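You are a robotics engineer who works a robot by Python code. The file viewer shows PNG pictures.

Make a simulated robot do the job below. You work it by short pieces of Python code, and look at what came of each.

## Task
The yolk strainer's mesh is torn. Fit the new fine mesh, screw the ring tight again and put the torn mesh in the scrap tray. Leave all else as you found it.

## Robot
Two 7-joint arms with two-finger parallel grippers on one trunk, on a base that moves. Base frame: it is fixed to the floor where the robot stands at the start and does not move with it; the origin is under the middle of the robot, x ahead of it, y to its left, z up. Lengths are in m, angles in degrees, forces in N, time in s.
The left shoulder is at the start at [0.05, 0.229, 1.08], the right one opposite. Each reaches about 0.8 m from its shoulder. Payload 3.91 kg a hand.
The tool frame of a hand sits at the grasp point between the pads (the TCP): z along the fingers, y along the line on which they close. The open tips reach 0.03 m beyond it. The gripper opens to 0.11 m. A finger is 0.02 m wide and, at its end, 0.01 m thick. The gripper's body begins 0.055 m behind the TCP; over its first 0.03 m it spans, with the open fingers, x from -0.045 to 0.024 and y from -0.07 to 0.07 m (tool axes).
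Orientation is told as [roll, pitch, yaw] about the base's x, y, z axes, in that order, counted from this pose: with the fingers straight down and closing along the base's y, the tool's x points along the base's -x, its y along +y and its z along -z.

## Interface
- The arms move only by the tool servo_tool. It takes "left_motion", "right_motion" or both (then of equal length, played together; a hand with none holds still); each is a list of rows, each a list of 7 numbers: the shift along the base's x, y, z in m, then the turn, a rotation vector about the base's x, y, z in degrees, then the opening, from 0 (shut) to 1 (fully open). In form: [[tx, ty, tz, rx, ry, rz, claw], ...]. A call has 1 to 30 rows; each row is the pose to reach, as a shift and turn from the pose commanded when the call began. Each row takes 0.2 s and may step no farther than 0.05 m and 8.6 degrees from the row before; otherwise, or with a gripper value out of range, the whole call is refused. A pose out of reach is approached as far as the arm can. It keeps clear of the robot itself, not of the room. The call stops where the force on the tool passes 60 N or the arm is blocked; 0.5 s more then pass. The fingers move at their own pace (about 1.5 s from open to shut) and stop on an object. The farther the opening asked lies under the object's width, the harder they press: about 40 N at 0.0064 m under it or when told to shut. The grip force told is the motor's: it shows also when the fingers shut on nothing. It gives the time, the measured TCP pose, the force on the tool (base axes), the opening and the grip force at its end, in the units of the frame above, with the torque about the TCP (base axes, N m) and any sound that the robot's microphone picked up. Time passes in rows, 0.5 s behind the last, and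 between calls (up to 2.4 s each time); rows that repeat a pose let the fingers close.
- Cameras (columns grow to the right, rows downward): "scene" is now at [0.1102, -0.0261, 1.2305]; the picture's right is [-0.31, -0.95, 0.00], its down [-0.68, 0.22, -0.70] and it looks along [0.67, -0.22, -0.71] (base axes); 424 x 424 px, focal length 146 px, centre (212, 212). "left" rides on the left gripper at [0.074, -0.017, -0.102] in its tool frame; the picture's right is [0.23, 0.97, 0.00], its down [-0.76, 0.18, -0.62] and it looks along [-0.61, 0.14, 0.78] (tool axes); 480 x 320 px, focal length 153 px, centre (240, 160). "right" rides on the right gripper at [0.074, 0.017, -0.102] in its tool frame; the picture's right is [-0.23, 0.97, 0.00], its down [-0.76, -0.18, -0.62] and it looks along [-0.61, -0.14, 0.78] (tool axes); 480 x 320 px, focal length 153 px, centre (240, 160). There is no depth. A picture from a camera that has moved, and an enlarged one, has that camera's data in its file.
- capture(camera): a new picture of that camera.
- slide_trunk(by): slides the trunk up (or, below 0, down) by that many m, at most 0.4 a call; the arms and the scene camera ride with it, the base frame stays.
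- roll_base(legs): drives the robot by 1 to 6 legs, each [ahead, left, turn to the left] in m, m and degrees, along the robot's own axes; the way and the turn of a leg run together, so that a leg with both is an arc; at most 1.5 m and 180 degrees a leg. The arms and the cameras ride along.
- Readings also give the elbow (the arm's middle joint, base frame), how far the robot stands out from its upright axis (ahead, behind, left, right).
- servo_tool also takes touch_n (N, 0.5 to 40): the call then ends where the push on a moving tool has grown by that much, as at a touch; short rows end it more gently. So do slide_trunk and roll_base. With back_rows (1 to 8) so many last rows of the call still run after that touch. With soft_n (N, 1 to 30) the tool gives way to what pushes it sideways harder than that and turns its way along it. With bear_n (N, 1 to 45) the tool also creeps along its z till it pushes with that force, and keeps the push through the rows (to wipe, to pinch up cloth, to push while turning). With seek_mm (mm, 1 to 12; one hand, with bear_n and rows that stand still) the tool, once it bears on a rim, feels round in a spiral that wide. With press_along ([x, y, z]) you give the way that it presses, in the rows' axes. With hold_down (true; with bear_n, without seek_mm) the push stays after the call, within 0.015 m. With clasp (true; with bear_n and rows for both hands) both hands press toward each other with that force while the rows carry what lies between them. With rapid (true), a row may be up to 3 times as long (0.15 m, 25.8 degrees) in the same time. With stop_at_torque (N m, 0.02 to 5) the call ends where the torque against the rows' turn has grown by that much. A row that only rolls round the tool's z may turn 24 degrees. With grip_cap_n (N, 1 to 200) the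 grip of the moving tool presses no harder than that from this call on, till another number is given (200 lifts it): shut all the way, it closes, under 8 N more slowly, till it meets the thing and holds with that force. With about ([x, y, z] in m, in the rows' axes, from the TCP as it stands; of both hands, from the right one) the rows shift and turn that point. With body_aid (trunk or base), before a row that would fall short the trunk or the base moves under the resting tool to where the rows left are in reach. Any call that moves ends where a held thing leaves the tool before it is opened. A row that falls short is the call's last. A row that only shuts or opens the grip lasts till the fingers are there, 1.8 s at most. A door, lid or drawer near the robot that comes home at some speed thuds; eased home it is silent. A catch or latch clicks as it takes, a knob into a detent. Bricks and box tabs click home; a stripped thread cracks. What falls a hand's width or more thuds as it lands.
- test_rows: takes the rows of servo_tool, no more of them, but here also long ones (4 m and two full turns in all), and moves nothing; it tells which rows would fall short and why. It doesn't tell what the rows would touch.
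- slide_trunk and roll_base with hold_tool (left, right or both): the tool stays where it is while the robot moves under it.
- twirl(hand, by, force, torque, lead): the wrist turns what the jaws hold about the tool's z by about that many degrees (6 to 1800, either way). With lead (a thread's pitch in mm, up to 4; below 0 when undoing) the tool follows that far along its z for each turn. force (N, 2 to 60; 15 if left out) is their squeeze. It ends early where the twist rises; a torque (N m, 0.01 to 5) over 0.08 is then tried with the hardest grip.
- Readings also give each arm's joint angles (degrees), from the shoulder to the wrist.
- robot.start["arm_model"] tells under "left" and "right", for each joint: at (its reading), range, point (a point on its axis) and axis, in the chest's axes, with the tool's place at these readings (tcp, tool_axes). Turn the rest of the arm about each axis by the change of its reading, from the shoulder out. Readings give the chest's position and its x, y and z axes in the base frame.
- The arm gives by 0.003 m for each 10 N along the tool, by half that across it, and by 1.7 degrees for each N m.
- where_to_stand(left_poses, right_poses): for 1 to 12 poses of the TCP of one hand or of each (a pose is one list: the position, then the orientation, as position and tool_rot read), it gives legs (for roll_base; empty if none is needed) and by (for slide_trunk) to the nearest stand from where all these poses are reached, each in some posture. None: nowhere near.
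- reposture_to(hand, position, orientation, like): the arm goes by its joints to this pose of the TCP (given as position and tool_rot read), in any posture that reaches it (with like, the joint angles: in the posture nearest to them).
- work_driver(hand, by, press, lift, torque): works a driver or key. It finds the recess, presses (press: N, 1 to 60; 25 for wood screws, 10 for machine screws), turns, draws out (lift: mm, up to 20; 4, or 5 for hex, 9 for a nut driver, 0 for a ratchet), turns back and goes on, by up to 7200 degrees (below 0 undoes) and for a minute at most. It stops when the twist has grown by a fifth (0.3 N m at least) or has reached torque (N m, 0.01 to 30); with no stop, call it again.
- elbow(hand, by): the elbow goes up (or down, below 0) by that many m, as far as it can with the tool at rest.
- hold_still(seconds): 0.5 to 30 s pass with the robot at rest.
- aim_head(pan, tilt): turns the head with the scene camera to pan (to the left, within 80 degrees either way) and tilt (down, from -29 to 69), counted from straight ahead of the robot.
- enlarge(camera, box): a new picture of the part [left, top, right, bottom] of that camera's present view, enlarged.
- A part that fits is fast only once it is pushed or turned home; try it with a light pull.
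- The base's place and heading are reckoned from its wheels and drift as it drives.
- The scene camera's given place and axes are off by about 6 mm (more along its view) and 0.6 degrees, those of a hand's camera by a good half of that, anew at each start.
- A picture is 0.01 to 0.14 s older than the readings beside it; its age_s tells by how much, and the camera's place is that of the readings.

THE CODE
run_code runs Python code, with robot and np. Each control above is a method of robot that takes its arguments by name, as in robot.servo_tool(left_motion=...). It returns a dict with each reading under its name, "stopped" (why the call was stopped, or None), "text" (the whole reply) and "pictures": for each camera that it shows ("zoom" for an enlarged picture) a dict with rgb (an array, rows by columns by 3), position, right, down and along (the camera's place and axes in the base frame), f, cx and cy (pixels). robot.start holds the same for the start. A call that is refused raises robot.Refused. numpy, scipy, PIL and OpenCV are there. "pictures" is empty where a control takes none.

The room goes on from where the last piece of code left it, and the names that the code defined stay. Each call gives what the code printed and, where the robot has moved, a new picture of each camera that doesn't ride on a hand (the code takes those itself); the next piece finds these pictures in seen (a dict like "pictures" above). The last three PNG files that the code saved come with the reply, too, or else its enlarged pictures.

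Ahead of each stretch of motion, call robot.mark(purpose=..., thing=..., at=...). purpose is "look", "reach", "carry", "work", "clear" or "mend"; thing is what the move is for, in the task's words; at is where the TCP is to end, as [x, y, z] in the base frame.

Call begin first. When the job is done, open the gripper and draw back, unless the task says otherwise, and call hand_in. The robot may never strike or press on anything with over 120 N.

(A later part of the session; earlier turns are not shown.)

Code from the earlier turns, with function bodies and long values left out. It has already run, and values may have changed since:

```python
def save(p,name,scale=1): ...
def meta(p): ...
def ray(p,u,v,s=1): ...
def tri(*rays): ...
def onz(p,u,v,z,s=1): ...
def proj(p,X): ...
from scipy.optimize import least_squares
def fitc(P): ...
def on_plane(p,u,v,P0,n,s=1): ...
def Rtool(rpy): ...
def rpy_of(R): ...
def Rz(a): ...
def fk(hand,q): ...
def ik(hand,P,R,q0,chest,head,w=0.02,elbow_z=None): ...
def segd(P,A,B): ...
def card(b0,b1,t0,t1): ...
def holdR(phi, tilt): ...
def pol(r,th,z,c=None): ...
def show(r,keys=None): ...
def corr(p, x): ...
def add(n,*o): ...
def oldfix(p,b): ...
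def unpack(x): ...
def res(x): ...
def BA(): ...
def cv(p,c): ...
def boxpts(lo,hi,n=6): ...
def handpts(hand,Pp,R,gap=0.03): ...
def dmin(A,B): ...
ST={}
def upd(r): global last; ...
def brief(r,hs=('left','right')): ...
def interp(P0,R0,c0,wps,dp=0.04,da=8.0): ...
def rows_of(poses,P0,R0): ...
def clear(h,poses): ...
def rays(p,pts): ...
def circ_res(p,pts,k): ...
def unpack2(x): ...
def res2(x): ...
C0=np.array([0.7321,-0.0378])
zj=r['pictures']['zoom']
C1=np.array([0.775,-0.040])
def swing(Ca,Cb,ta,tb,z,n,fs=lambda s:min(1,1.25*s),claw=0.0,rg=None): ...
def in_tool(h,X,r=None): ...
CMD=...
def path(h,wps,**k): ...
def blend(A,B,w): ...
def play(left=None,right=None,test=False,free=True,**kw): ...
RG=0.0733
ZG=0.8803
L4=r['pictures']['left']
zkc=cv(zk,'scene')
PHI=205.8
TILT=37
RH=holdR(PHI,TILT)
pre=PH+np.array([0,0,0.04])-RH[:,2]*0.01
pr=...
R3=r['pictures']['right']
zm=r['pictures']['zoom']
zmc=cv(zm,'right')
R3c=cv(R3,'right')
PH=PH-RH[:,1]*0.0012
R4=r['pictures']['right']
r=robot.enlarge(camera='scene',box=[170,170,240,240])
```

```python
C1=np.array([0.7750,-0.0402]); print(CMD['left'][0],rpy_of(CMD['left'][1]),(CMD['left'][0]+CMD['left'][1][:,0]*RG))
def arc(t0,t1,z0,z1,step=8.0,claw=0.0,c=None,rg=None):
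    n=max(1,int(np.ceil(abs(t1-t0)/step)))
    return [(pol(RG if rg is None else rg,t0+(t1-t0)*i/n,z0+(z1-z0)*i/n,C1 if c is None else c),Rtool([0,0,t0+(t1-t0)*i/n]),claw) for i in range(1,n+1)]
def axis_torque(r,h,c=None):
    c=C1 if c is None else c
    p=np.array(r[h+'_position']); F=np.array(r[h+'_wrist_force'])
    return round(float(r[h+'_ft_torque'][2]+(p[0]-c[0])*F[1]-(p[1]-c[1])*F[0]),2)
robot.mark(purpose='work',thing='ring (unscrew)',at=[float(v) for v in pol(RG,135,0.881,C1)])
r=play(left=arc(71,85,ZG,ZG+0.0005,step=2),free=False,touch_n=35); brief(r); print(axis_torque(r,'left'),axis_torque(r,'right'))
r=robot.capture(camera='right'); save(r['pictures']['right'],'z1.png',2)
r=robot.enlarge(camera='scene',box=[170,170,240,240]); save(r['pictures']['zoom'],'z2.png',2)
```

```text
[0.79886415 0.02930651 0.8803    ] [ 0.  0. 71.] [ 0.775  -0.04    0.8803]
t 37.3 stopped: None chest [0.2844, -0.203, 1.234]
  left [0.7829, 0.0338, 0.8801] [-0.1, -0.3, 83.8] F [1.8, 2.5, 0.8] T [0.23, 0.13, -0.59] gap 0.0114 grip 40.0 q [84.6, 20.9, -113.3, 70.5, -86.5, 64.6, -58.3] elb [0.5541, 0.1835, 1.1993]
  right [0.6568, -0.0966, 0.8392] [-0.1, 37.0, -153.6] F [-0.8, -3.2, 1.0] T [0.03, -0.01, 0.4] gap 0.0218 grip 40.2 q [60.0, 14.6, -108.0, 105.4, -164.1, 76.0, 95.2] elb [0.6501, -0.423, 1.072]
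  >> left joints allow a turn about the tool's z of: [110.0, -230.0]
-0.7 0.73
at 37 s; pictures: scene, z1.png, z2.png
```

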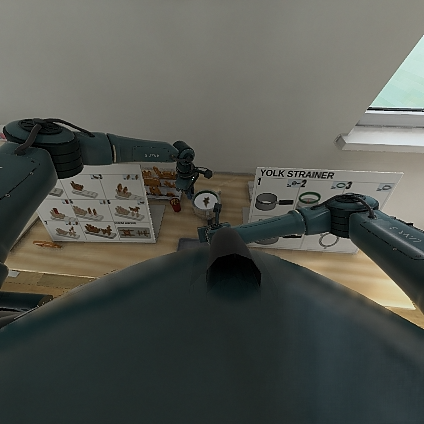

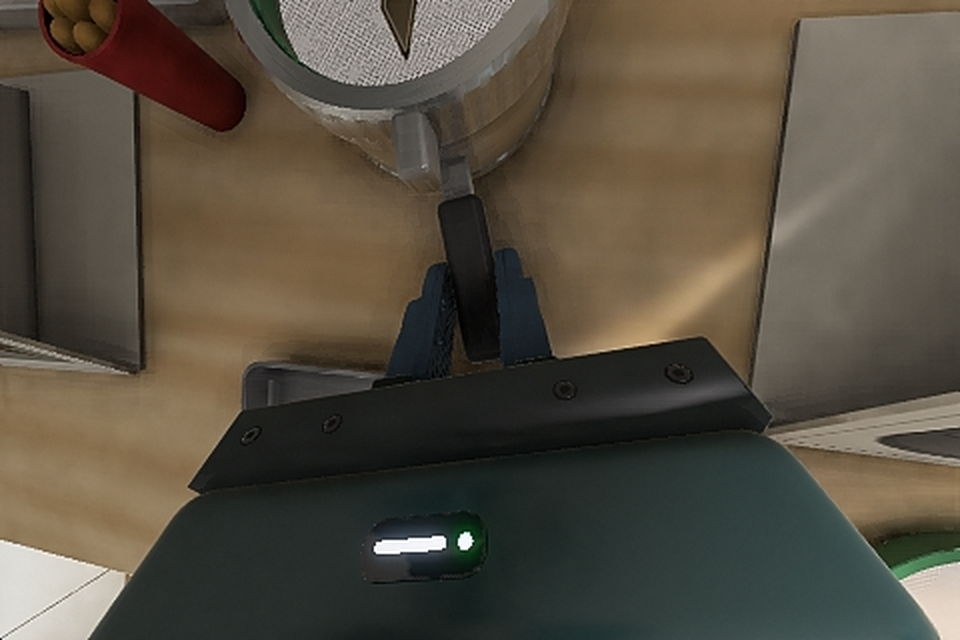

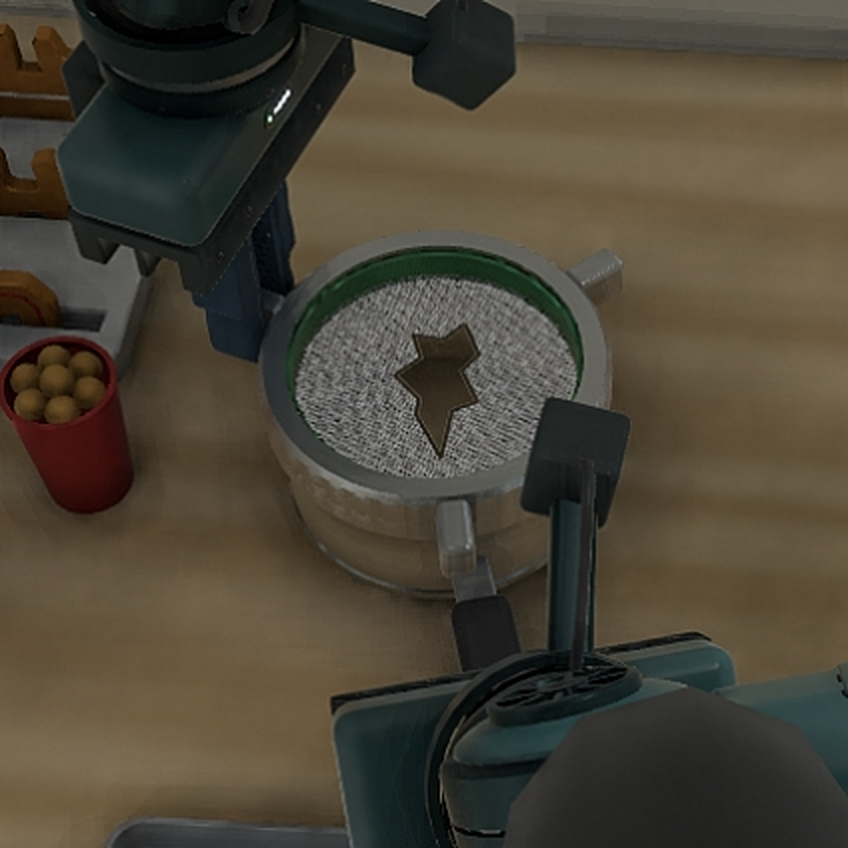

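```python
r=play(left=arc(85,135,ZG+0.0005,ZG+0.001,step=6.3),free=False); brief(r); print(axis_torque(r,'left'),axis_torque(r,'right'))
r=robot.capture(camera='right'); R5=r['pictures']['right']; save(R5,'z1.png',2)
r=robot.enlarge(camera='scene',box=[170,170,240,240]); zn=r['pictures']['zoom']; save(zn,'z2.png',2)
r=robot.capture(camera='left'); L5=r['pictures']['left']; save(L5,'z3.png',2)
```

```text
t 39.3 stopped: None chest [0.2858, -0.2033, 1.2288]
  left [0.7236, 0.0106, 0.8807] [0.0, -0.3, 135.2] F [-1.9, 2.3, 0.3] T [0.08, 0.15, -0.1] gap 0.0113 grip 39.9 q [88.0, 25.6, -116.8, 88.4, -91.3, 62.6, 6.7] elb [0.5426, 0.2041, 1.2106]
  right [0.658, -0.0957, 0.8382] [-0.1, 37.0, -154.7] F [3.0, -1.7, -0.4] T [0.02, 0.09, -0.22] gap 0.0218 grip 39.9 q [60.3, 14.3, -107.7, 105.4, -163.5, 77.1, 96.0] elb [0.652, -0.4174, 1.0687]
  >> left joints allow a turn about the tool's z of: [170.0, -160.0]
-0.12 0.15
at 39 s; pictures: scene, z1.png, z2.png, z3.png
```

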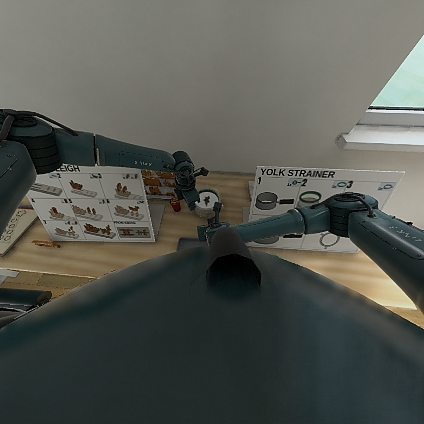

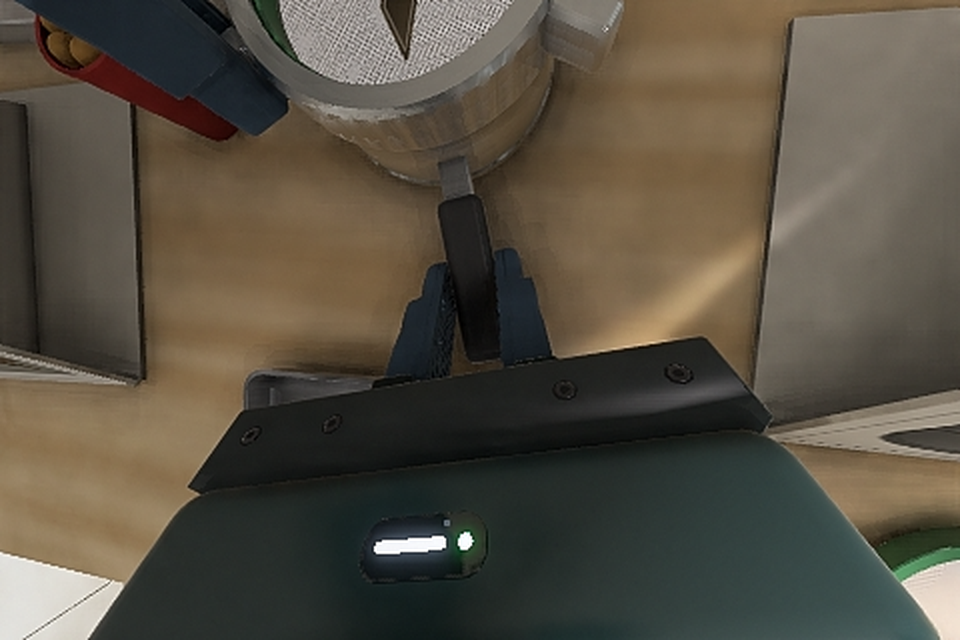

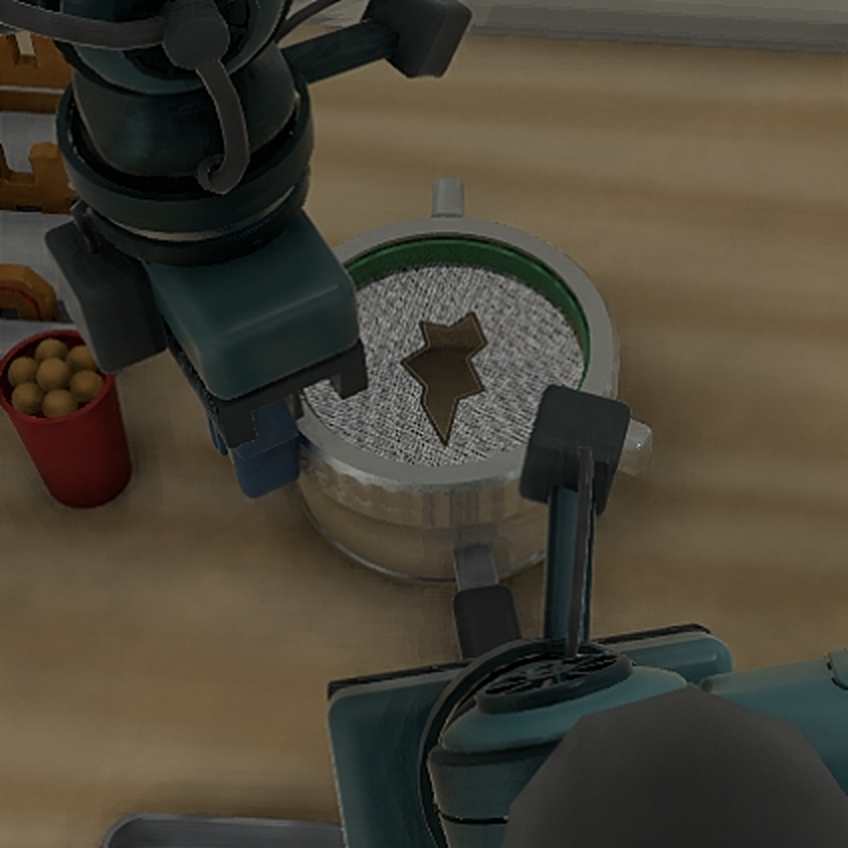

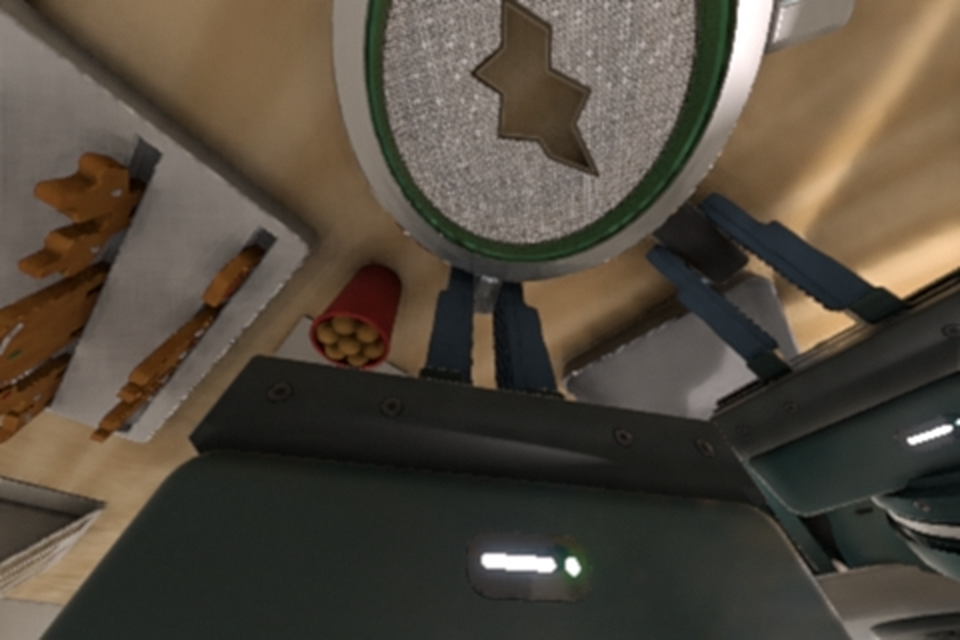

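```python
BOX=[170,10,290,110]
r=robot.enlarge(camera='right',box=BOX); RZ={64:r['pictures']['zoom']}; save(RZ[64],'z1.png',2)
RG=0.0736; OPEN=0.25
def regrip(t0,t1,z0,z1,lift=0.028):
    n=int(np.ceil(abs(t1-t0)/8.4)); ps=[(pol(RG,t0,z0,C1),Rtool([0,0,t0]),OPEN),(pol(RG,t0,z0+lift*0.85,C1),Rtool([0,0,t0]),OPEN)]
    for i in range(1,n+1):
        s_=i/n; th=t0+(t1-t0)*s_
        ps.append((pol(RG-0.03*np.sin(np.pi*s_),th,z0+(z1-z0)*s_+lift+0.004*np.sin(np.pi*s_),C1),Rtool([0,0,th]),OPEN))
    return ps
pl=regrip(135,15,0.881,0.881)
print(play(left=pl+[(pol(RG,15,0.881,C1),Rtool([0,0,15]),OPEN)],test=True))
robot.mark(purpose='reach',thing='next ring lug',at=[float(v) for v in pol(RG,15,0.881,C1)])
r=play(left=pl); brief(r,['left'])
r=robot.enlarge(camera='left',box=[130,30,370,190]); zo=r['pictures']['zoom']; save(zo,'z2.png',2)
```

```text
every row is in reach
t 43.4 stopped: None chest [0.2848, -0.2027, 1.2344]
  left [0.8457, -0.021, 0.91] [0.0, 0.0, 14.8] F [0.8, -0.6, 0.4] T [0.03, -0.04, -0.01] gap 0.0271 grip 0.0 q [82.1, 4.7, -106.1, 45.5, -83.9, 72.5, -136.1] elb [0.5849, 0.1008, 1.1864]
  >> left joints allow a turn about the tool's z of: [30.0, -310.0]
at 43 s; pictures: scene, z1.png, z2.png
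```

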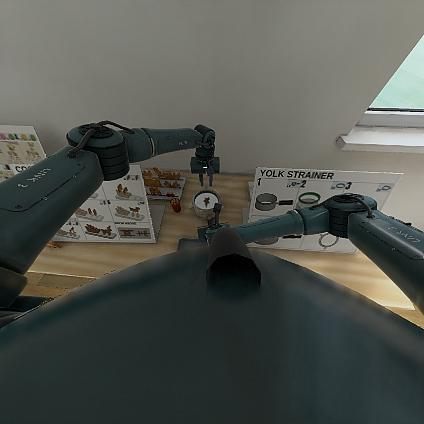

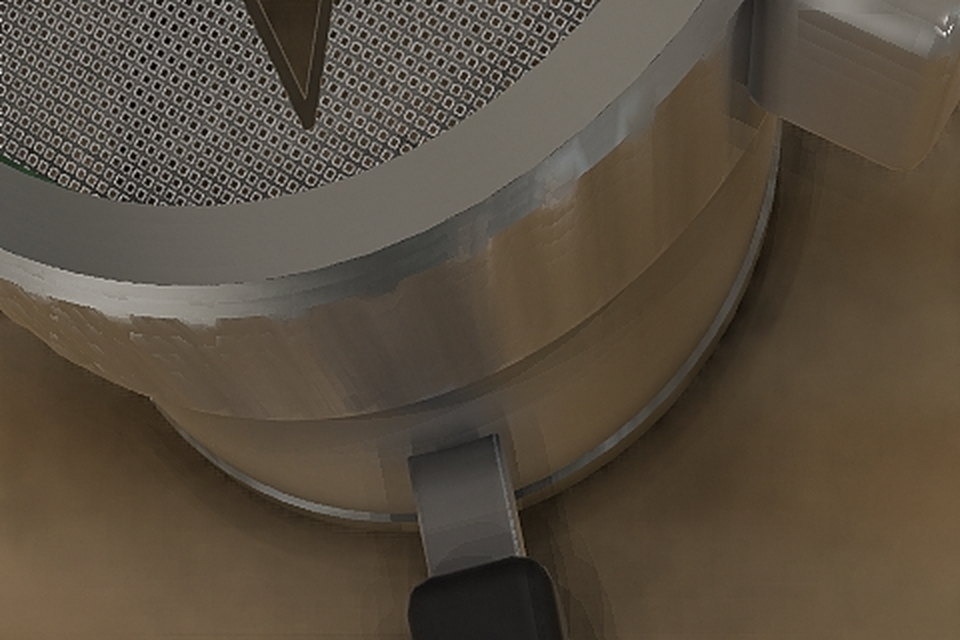

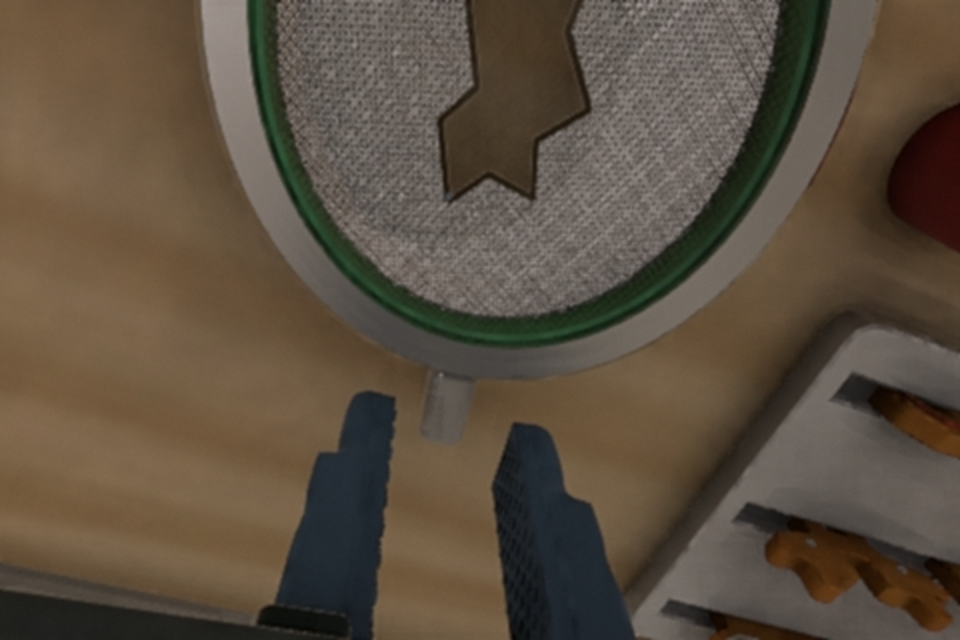

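```python
from scipy.ndimage import map_coordinates
def green(p):
    a=np.asarray(p['rgb']).astype(float); return (a[...,1]-np.maximum(a[...,0],a[...,2]))/(a.sum(2)/3+10)
def edge_pts(p,c,z,r0,r1,outward=True,thr=0.1,n=120):
    G=green(p); H,W=G.shape; out=[]
    rs=np.linspace(r0,r1,200)
    for th in np.linspace(0,2*np.pi,n,endpoint=False):
        X=np.c_[c[0]+rs*np.cos(th),c[1]+rs*np.sin(th),np.full(len(rs),z)]; uv=proj(p,X)
        if (uv<1).any() or (uv[:,0]>W-2).any() or (uv[:,1]>H-2).any(): continue
        g=map_coordinates(G,[uv[:,1]-0.5,uv[:,0]-0.5],order=1)
        if g.max()<2*thr: continue
        idx=np.where(g>max(thr,0.4*g.max()))[0]; i=idx[-1] if outward else idx[0]
        if i in (0,len(rs)-1): continue
        out.append(uv[i]*2)
    return np.array(out)
def fit_circle(p,pts,c,z,r=None,fixz=False):
    if fixz: f=lambda k: circ_res(p,pts,np.array([k[0],k[1],z,k[2]]))*p['f']; x0=[c[0],c[1],r]
    else: f=lambda k: circ_res(p,pts,np.array([k[0],k[1],k[2],r]))*p['f']; x0=[c[0],c[1],z]
    s=least_squares(f,x0,loss='cauchy',x_scale=0.001); return np.round(s.x,4),round(float(np.median(np.abs(s.fun))),2),len(pts)
for nm,p in (('zj',zj),('L4',L4),('L5',L5),('zo',zo)):
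    pc=cv(p,'left'); c=C0 if nm=='zj' else C1
    print(nm,fit_circle(pc,edge_pts(pc,c,0.8685,0.045,0.061),c,0.8685,0.053))
zoc=cv(zo,'left'); a=onz(zoc,451,376,0.8675,2); b_=onz(zoc,441,438,0.8675,2); print(in_tool('left',a),in_tool('left',b_))
```

```text
zj (array([ 0.7313, -0.0378,  0.8658]), 0.25, 63)
L4 (array([ 0.7742, -0.0401,  0.8663]), 0.2, 75)
L5 (array([ 0.7754, -0.0405,  0.8649]), 0.17, 75)
zo (array([ 0.7744, -0.0424,  0.8645]), 0.19, 68)
[ 0.01331886 -0.00382464  0.0425    ] [-0.00455313 -0.00234073  0.0425    ]
at 43 s; pictures: none, as the robot has not moved
```

```python
RG=0.0738
CA=np.array([0.7750,-0.0420]); CB=np.array([0.7752,-0.0400])
def cen(th): s_=np.clip((th-15)/120,0,1); return CA+(CB-CA)*s_
def lugpose(th,z,claw): return (pol(RG,th,z,cen(th)),Rtool([0,0,th]),claw)
def stroke(t0,t1,z0,z1,step=8.0):
    n=max(1,int(np.ceil(abs(t1-t0)/step)))
    return [lugpose(t0+(t1-t0)*i/n,z0+(z1-z0)*i/n,0.0) for i in range(1,n+1)]
def ringlook(tag):
    r=robot.enlarge(camera='right',box=BOX); RZ[tag]=r['pictures']['zoom']; save(RZ[tag],'z1.png',2)
z=0.8808
r=play(left=[lugpose(15,z+0.014,OPEN),lugpose(15,z,OPEN),lugpose(15,z,0.0)],free=False); brief(r)
robot.mark(purpose='work',thing='ring (unscrew)',at=[float(v) for v in lugpose(135,z,0)[0]])
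pl=stroke(15,135,z,z+0.002)
r=play(left=pl+[pl[-1]]*2,free=False); brief(r); print(axis_torque(r,'left'),axis_torque(r,'right'))
ringlook(184)
r=robot.enlarge(camera='scene',box=[170,170,240,240]); save(r['pictures']['zoom'],'z2.png',2)
```

```text
t 44.8 stopped: None chest [0.2848, -0.2027, 1.2344]
  left [0.8466, -0.0217, 0.8807] [0.0, -0.1, 14.9] F [0.5, -0.6, -0.3] T [0.05, -0.05, 0.04] gap 0.0112 grip 39.8 q [78.8, 2.6, -106.6, 41.0, -84.5, 70.4, -137.9] elb [0.5861, 0.0897, 1.1667]
  right [0.6575, -0.096, 0.8383] [-0.2, 36.9, -154.6] F [0.6, -0.8, -0.4] T [0.0, 0.16, -0.05] gap 0.0218 grip 40.1 q [59.9, 14.2, -108.0, 104.8, -164.0, 76.4, 96.0] elb [0.649, -0.4173, 1.0777]
  >> left joints allow a turn about the tool's z of: [30.0, -310.0]
t 48.3 stopped: None chest [0.2836, -0.2023, 1.2272]
  left [0.7235, 0.0126, 0.883] [0.0, -0.2, 134.7] F [-2.4, 0.4, 0.5] T [-0.09, -0.12, -0.27] gap 0.0112 grip 39.8 q [88.3, 25.9, -116.6, 88.7, -91.0, 62.8, 6.2] elb [0.5416, 0.2078, 1.2082]
  right [0.6579, -0.0962, 0.8383] [-0.1, 36.8, -154.6] F [2.9, -0.9, 0.7] T [0.15, -0.07, -0.15] gap 0.0218 grip 40.0 q [60.5, 14.4, -107.5, 105.8, -163.2, 77.3, 95.9] elb [0.6512, -0.4189, 1.0723]
  >> left joints allow a turn about the tool's z of: [170.0, -160.0]
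-0.16 0.12
at 48 s; pictures: scene, z1.png, z2.png
```

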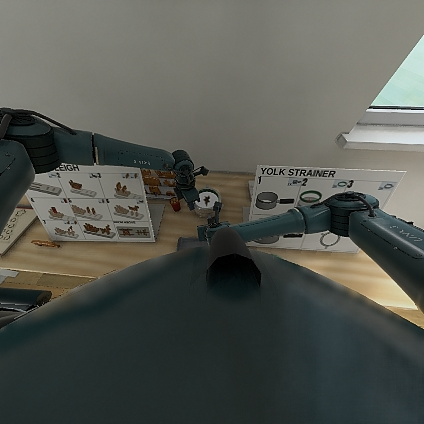

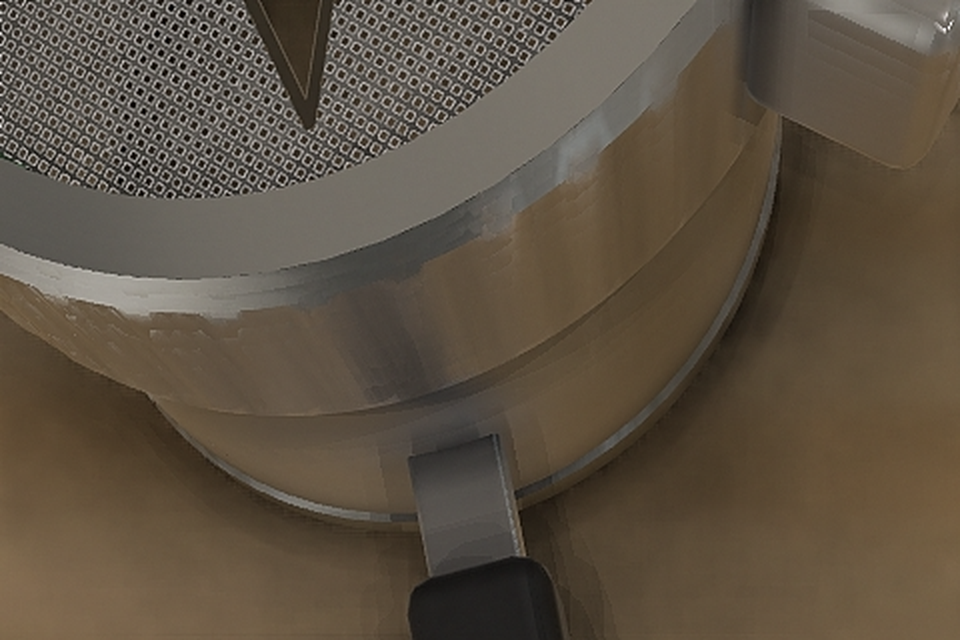

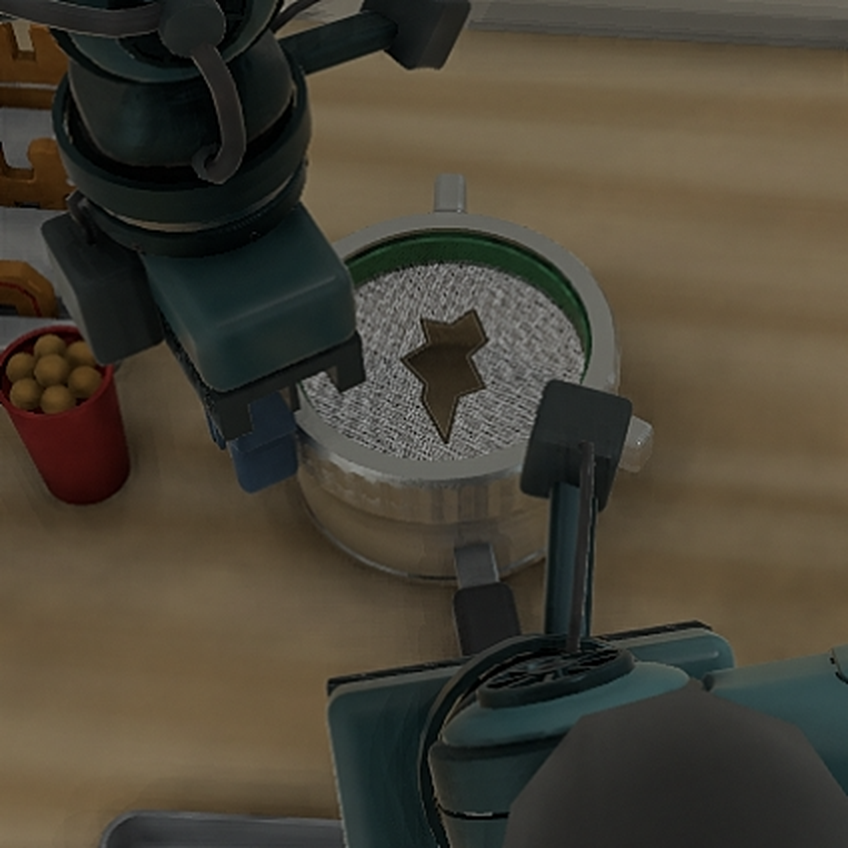

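```python
def regrip(t0,t1,z0,z1,lift=0.028):
    n=int(np.ceil(abs(t1-t0)/8.4)); ps=[lugpose(t0,z0,OPEN),lugpose(t0,z0+lift*0.85,OPEN)]
    for i in range(1,n+1):
        s_=i/n; th=t0+(t1-t0)*s_
        ps.append((pol(RG-0.03*np.sin(np.pi*s_),th,z0+(z1-z0)*s_+lift+0.004*np.sin(np.pi*s_),cen(th)),Rtool([0,0,th]),OPEN))
    return ps+[lugpose(t1,z1+0.014,OPEN),lugpose(t1,z1,OPEN)]
CB=np.array([0.7747,-0.0400])
z=0.882
robot.mark(purpose='reach',thing='next ring lug',at=[float(v) for v in lugpose(15,z,0)[0]])
r=play(left=regrip(135,15,0.8828,z)+[lugpose(15,z,0.0)],free=False); brief(r,['left'])
ringlook('184free')
assert abs(r['left_finger_gap']-0.0112)<0.001 and np.linalg.norm(r['left_wrist_force'])<8
robot.mark(purpose='work',thing='ring (unscrew)',at=[float(v) for v in lugpose(135,z,0)[0]])
pl=stroke(15,135,z,z+0.003)
r=play(left=pl+[pl[-1]]*2,free=False); brief(r); print(axis_torque(r,'left'),axis_torque(r,'right'))
ringlook(304)
r=robot.enlarge(camera='scene',box=[170,170,240,240]); save(r['pictures']['zoom'],'z2.png',2)
```

```text
t 53.9 stopped: None chest [0.2837, -0.2022, 1.2272]
  left [0.8477, -0.0232, 0.8814] [0.1, -0.2, 14.9] F [1.2, 1.6, -0.1] T [-0.08, 0.11, -0.06] gap 0.0113 grip 39.8 q [79.7, 3.0, -106.1, 42.0, -84.7, 71.3, -137.4] elb [0.5841, 0.0901, 1.1661]
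  >> left joints allow a turn about the tool's z of: [30.0, -310.0]
t 57.4 stopped: None chest [0.2855, -0.2029, 1.2275]
  left [0.7222, 0.0125, 0.8824] [0.0, 0.0, 135.0] F [-1.7, 0.1, -3.0] T [0.21, 0.09, -0.12] gap 0.0116 grip 40.4 q [87.5, 26.5, -115.4, 89.1, -92.1, 63.6, 6.6] elb [0.5385, 0.2083, 1.2066]
  right [0.6585, -0.0964, 0.8382] [-0.1, 36.9, -154.6] F [2.4, 0.4, 0.6] T [0.03, 0.09, -0.14] gap 0.0218 grip 40.3 q [60.5, 14.3, -107.6, 105.7, -163.3, 77.1, 95.9] elb [0.6479, -0.4208, 1.0707]
  >> left joints allow a turn about the tool's z of: [170.0, -160.0]
-0.04 -0.05
at 57 s; pictures: scene, z1.png, z2.png
```

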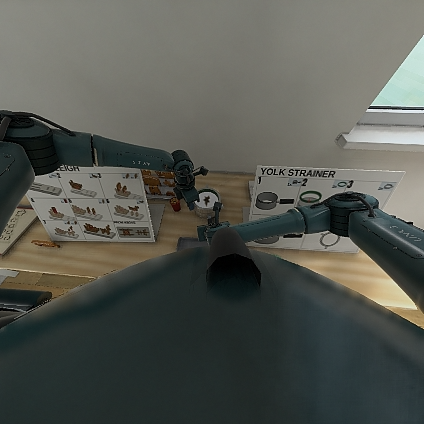

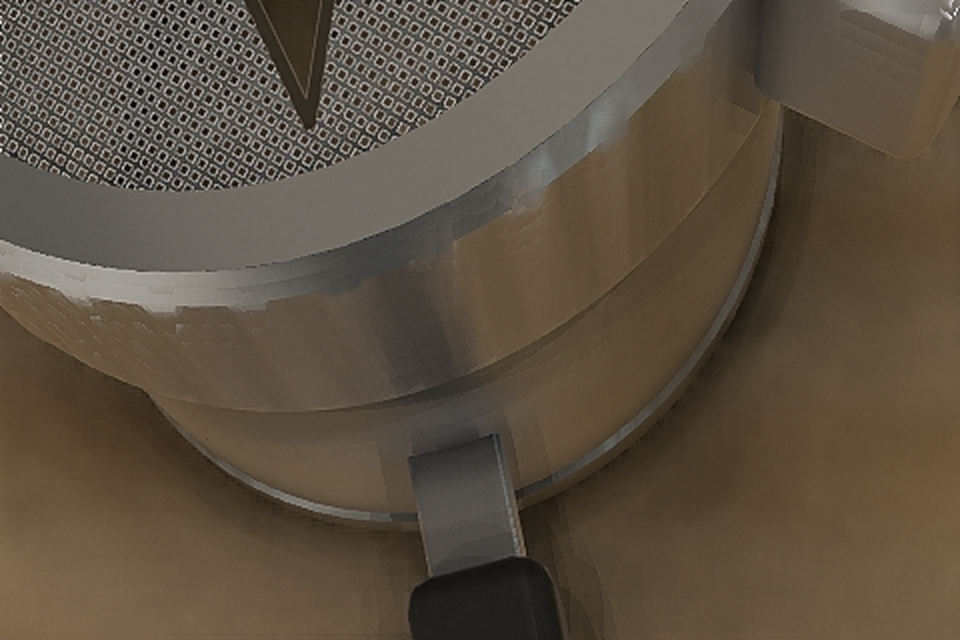

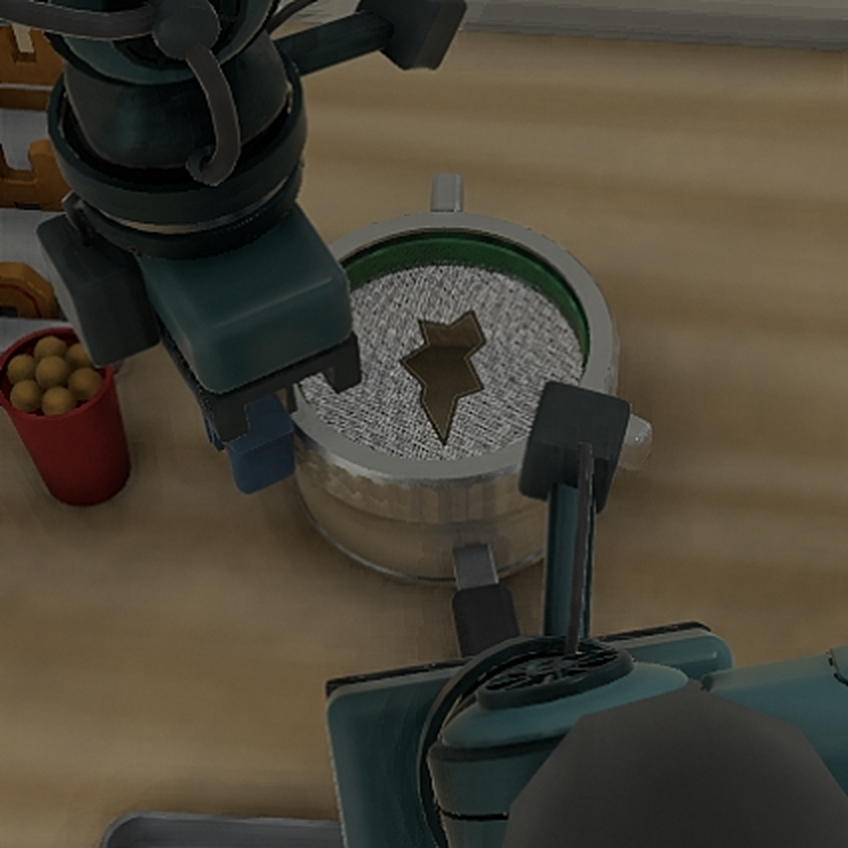

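```python
def undo_stroke(z,tag):
    zprev=CMD['left'][0][2]
    robot.mark(purpose='reach',thing='next ring lug',at=[float(v) for v in lugpose(15,z,0)[0]])
    r=play(left=regrip(135,15,zprev-0.001,z)+[lugpose(15,z,0.0)],free=False); brief(r,['left'])
    assert abs(r['left_finger_gap']-0.0112)<0.001 and np.linalg.norm(r['left_wrist_force'])<8
    robot.mark(purpose='work',thing='ring (unscrew)',at=[float(v) for v in lugpose(135,z,0)[0]])
    pl=stroke(15,135,z,z+0.003)
    r=play(left=pl+[pl[-1]]*2,free=False); brief(r); print(axis_torque(r,'left'),axis_torque(r,'right'))
    ringlook(tag)
    r=robot.enlarge(camera='scene',box=[170,170,240,240]); save(r['pictures']['zoom'],'z2.png',2)
undo_stroke(0.883,424)
```

```text
t 62.1 stopped: None chest [0.2857, -0.203, 1.2302]
  left [0.8467, -0.0221, 0.8814] [0.0, 0.0, 14.8] F [-0.3, 1.4, -0.1] T [-0.11, 0.01, -0.08] gap 0.0113 grip 39.9 q [79.4, 2.5, -106.4, 40.9, -84.1, 71.0, -138.3] elb [0.5865, 0.0886, 1.1667]
  >> left joints allow a turn about the tool's z of: [30.0, -310.0]
t 65.7 stopped: None chest [0.2863, -0.2029, 1.2314]
  left [0.7224, 0.012, 0.8825] [-0.2, -0.1, 134.9] F [-1.4, 0.8, -1.8] T [-0.05, -0.07, -0.13] gap 0.011 grip 40.1 q [86.7, 26.4, -114.8, 88.7, -92.9, 63.8, 6.7] elb [0.5394, 0.2113, 1.2062]
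  right [0.6591, -0.0961, 0.8386] [-0.2, 37.0, -154.9] F [1.6, -2.8, 0.7] T [0.09, 0.11, -0.2] gap 0.0218 grip 39.3 q [60.0, 14.2, -107.8, 105.1, -163.9, 76.8, 96.2] elb [0.6498, -0.4211, 1.0761]
  >> left joints allow a turn about the tool's z of: [170.0, -160.0]
-0.1 0.21
at 66 s; pictures: scene, z1.png, z2.png
```

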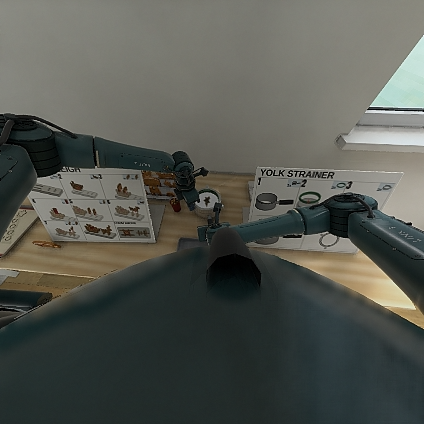

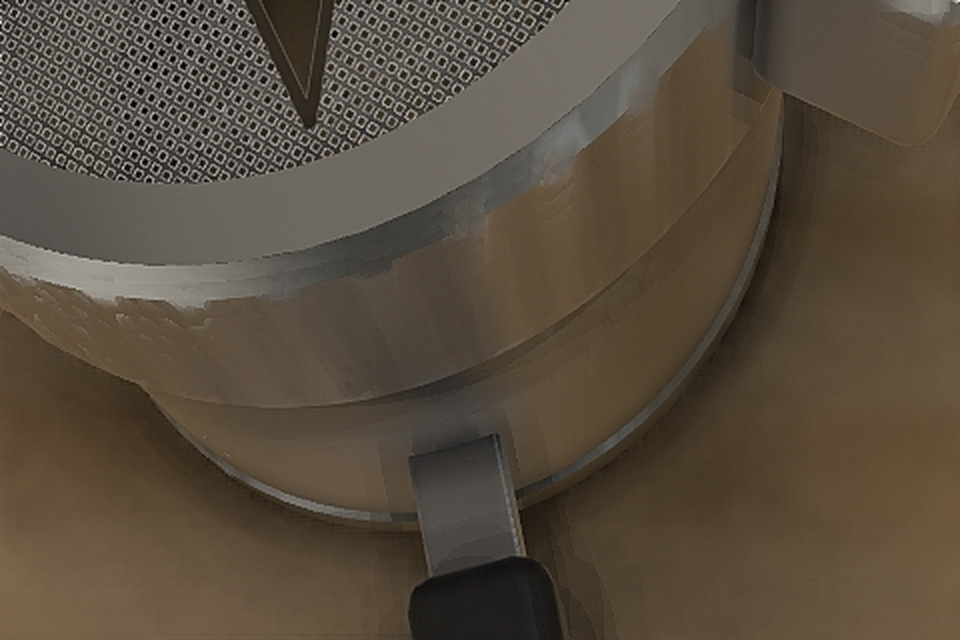

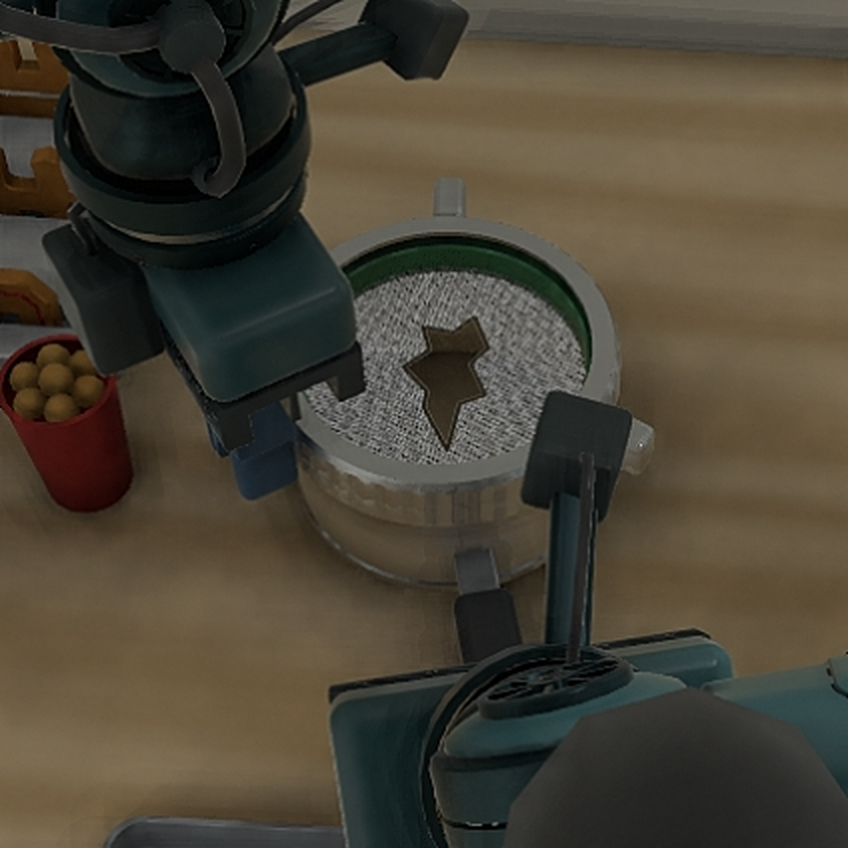

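```python
CMD['left']=(CMD['left'][0]-[0,0,0.0015],CMD['left'][1])
undo_stroke(0.8835,544)
```

```text
t 70.6 stopped: None chest [0.2861, -0.2029, 1.2313]
  left [0.8474, -0.0223, 0.8838] [0.1, 0.0, 14.9] F [-0.3, 0.8, 0.2] T [0.03, 0.04, -0.08] gap 0.0113 grip 39.7 q [79.0, 2.7, -105.0, 41.0, -85.5, 71.7, -138.0] elb [0.5856, 0.0904, 1.1678]
  >> left joints allow a turn about the tool's z of: [30.0, -310.0]
t 74.2 stopped: None chest [0.2859, -0.2033, 1.2317]
  left [0.7219, 0.0118, 0.8861] [-0.1, -0.1, 134.9] F [-1.0, -0.7, -1.5] T [0.06, 0.12, -0.07] gap 0.0111 grip 40.0 q [86.4, 27.0, -113.6, 89.2, -93.3, 64.8, 6.6] elb [0.5375, 0.2107, 1.2066]
  right [0.6592, -0.0963, 0.8387] [0.2, 36.8, -154.6] F [1.6, -1.4, -0.4] T [-0.16, 0.02, -0.22] gap 0.0218 grip 39.5 q [60.2, 14.0, -107.8, 105.1, -163.4, 77.2, 95.9] elb [0.6464, -0.4148, 1.0742]
  >> left joints allow a turn about the tool's z of: [170.0, -160.0]
0.02 0.03
at 74 s; pictures: scene, z1.png, z2.png
```

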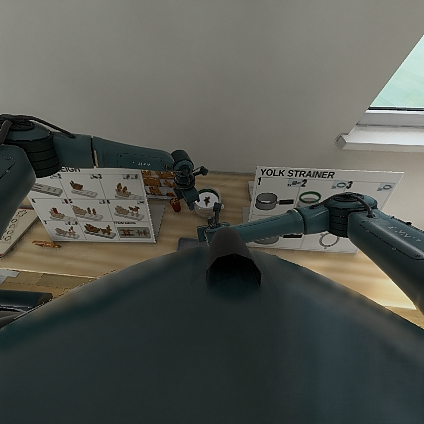

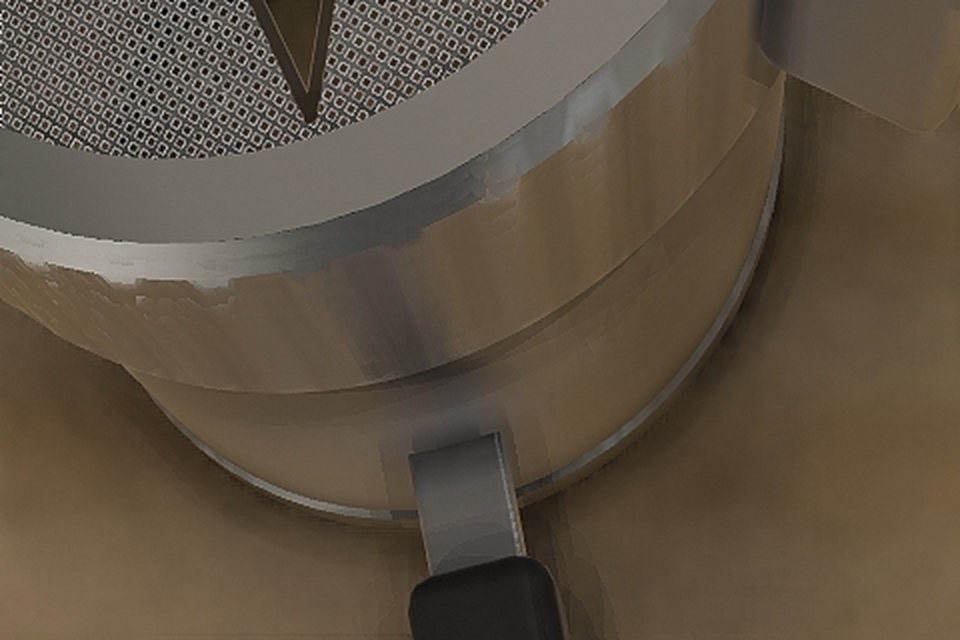

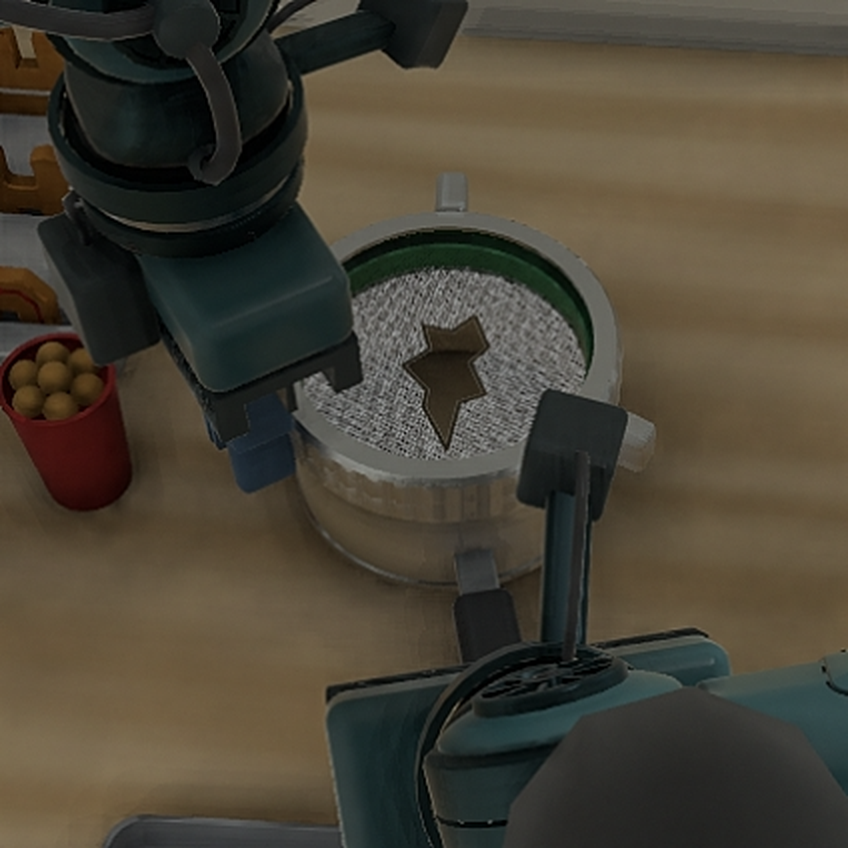

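```python
r=robot.enlarge(camera='left',box=[130,0,400,180]); zfree=r['pictures']['zoom']; save(zfree,'z3.png',2)
SEAT=(CMD['left'][0].copy(),CMD['left'][1].copy()); SEATM=(ST['left']['P'].copy(),ST['left']['R'].copy()); HOLDM=(ST['right']['P'].copy(),ST['right']['R'].copy()); HOLD=(CMD['right'][0].copy(),CMD['right'][1].copy())
print(SEAT[0],HOLD[0])
robot.mark(purpose='carry',thing='ring (lift off)',at=[float(v) for v in SEAT[0]+[0,0,0.035]])
pl=[(SEAT[0]+[0,0,d],SEAT[1],0.0) for d in (0.003,0.007,0.012,0.02,0.035)]
r=play(left=pl,touch_n=6,free=False); brief(r)
r=robot.capture(camera='right'); R6=r['pictures']['right']; save(R6,'z1.png',2)
r=robot.enlarge(camera='scene',box=[170,170,240,240]); zp=r['pictures']['zoom']; save(zp,'z2.png',2)
r=robot.enlarge(camera='left',box=[130,0,400,180]); zq=r['pictures']['zoom']; save(zq,'z3.png',2)
```

```text
[0.72251552 0.01218448 0.8865    ] [ 0.65776544 -0.09586752  0.8397443 ]
t 76.2 stopped: None chest [0.2859, -0.2032, 1.2317]
  left [0.7232, 0.0119, 0.9222] [-0.2, -0.1, 135.0] F [-0.9, 0.0, -1.6] T [0.06, 0.07, 0.01] gap 0.0111 grip 40.4 q [90.0, 28.4, -111.7, 92.0, -91.0, 68.4, 6.9] elb [0.5338, 0.2177, 1.2251]
  right [0.6588, -0.096, 0.8375] [0.2, 36.8, -154.3] F [0.3, -0.6, -0.2] T [-0.15, -0.01, -0.03] gap 0.0218 grip 40.0 q [60.2, 14.1, -107.9, 105.2, -163.5, 77.0, 95.8] elb [0.65, -0.418, 1.0749]
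  >> left joints allow a turn about the tool's z of: [170.0, -160.0]
at 76 s; pictures: scene, z1.png, z2.png, z3.png
```

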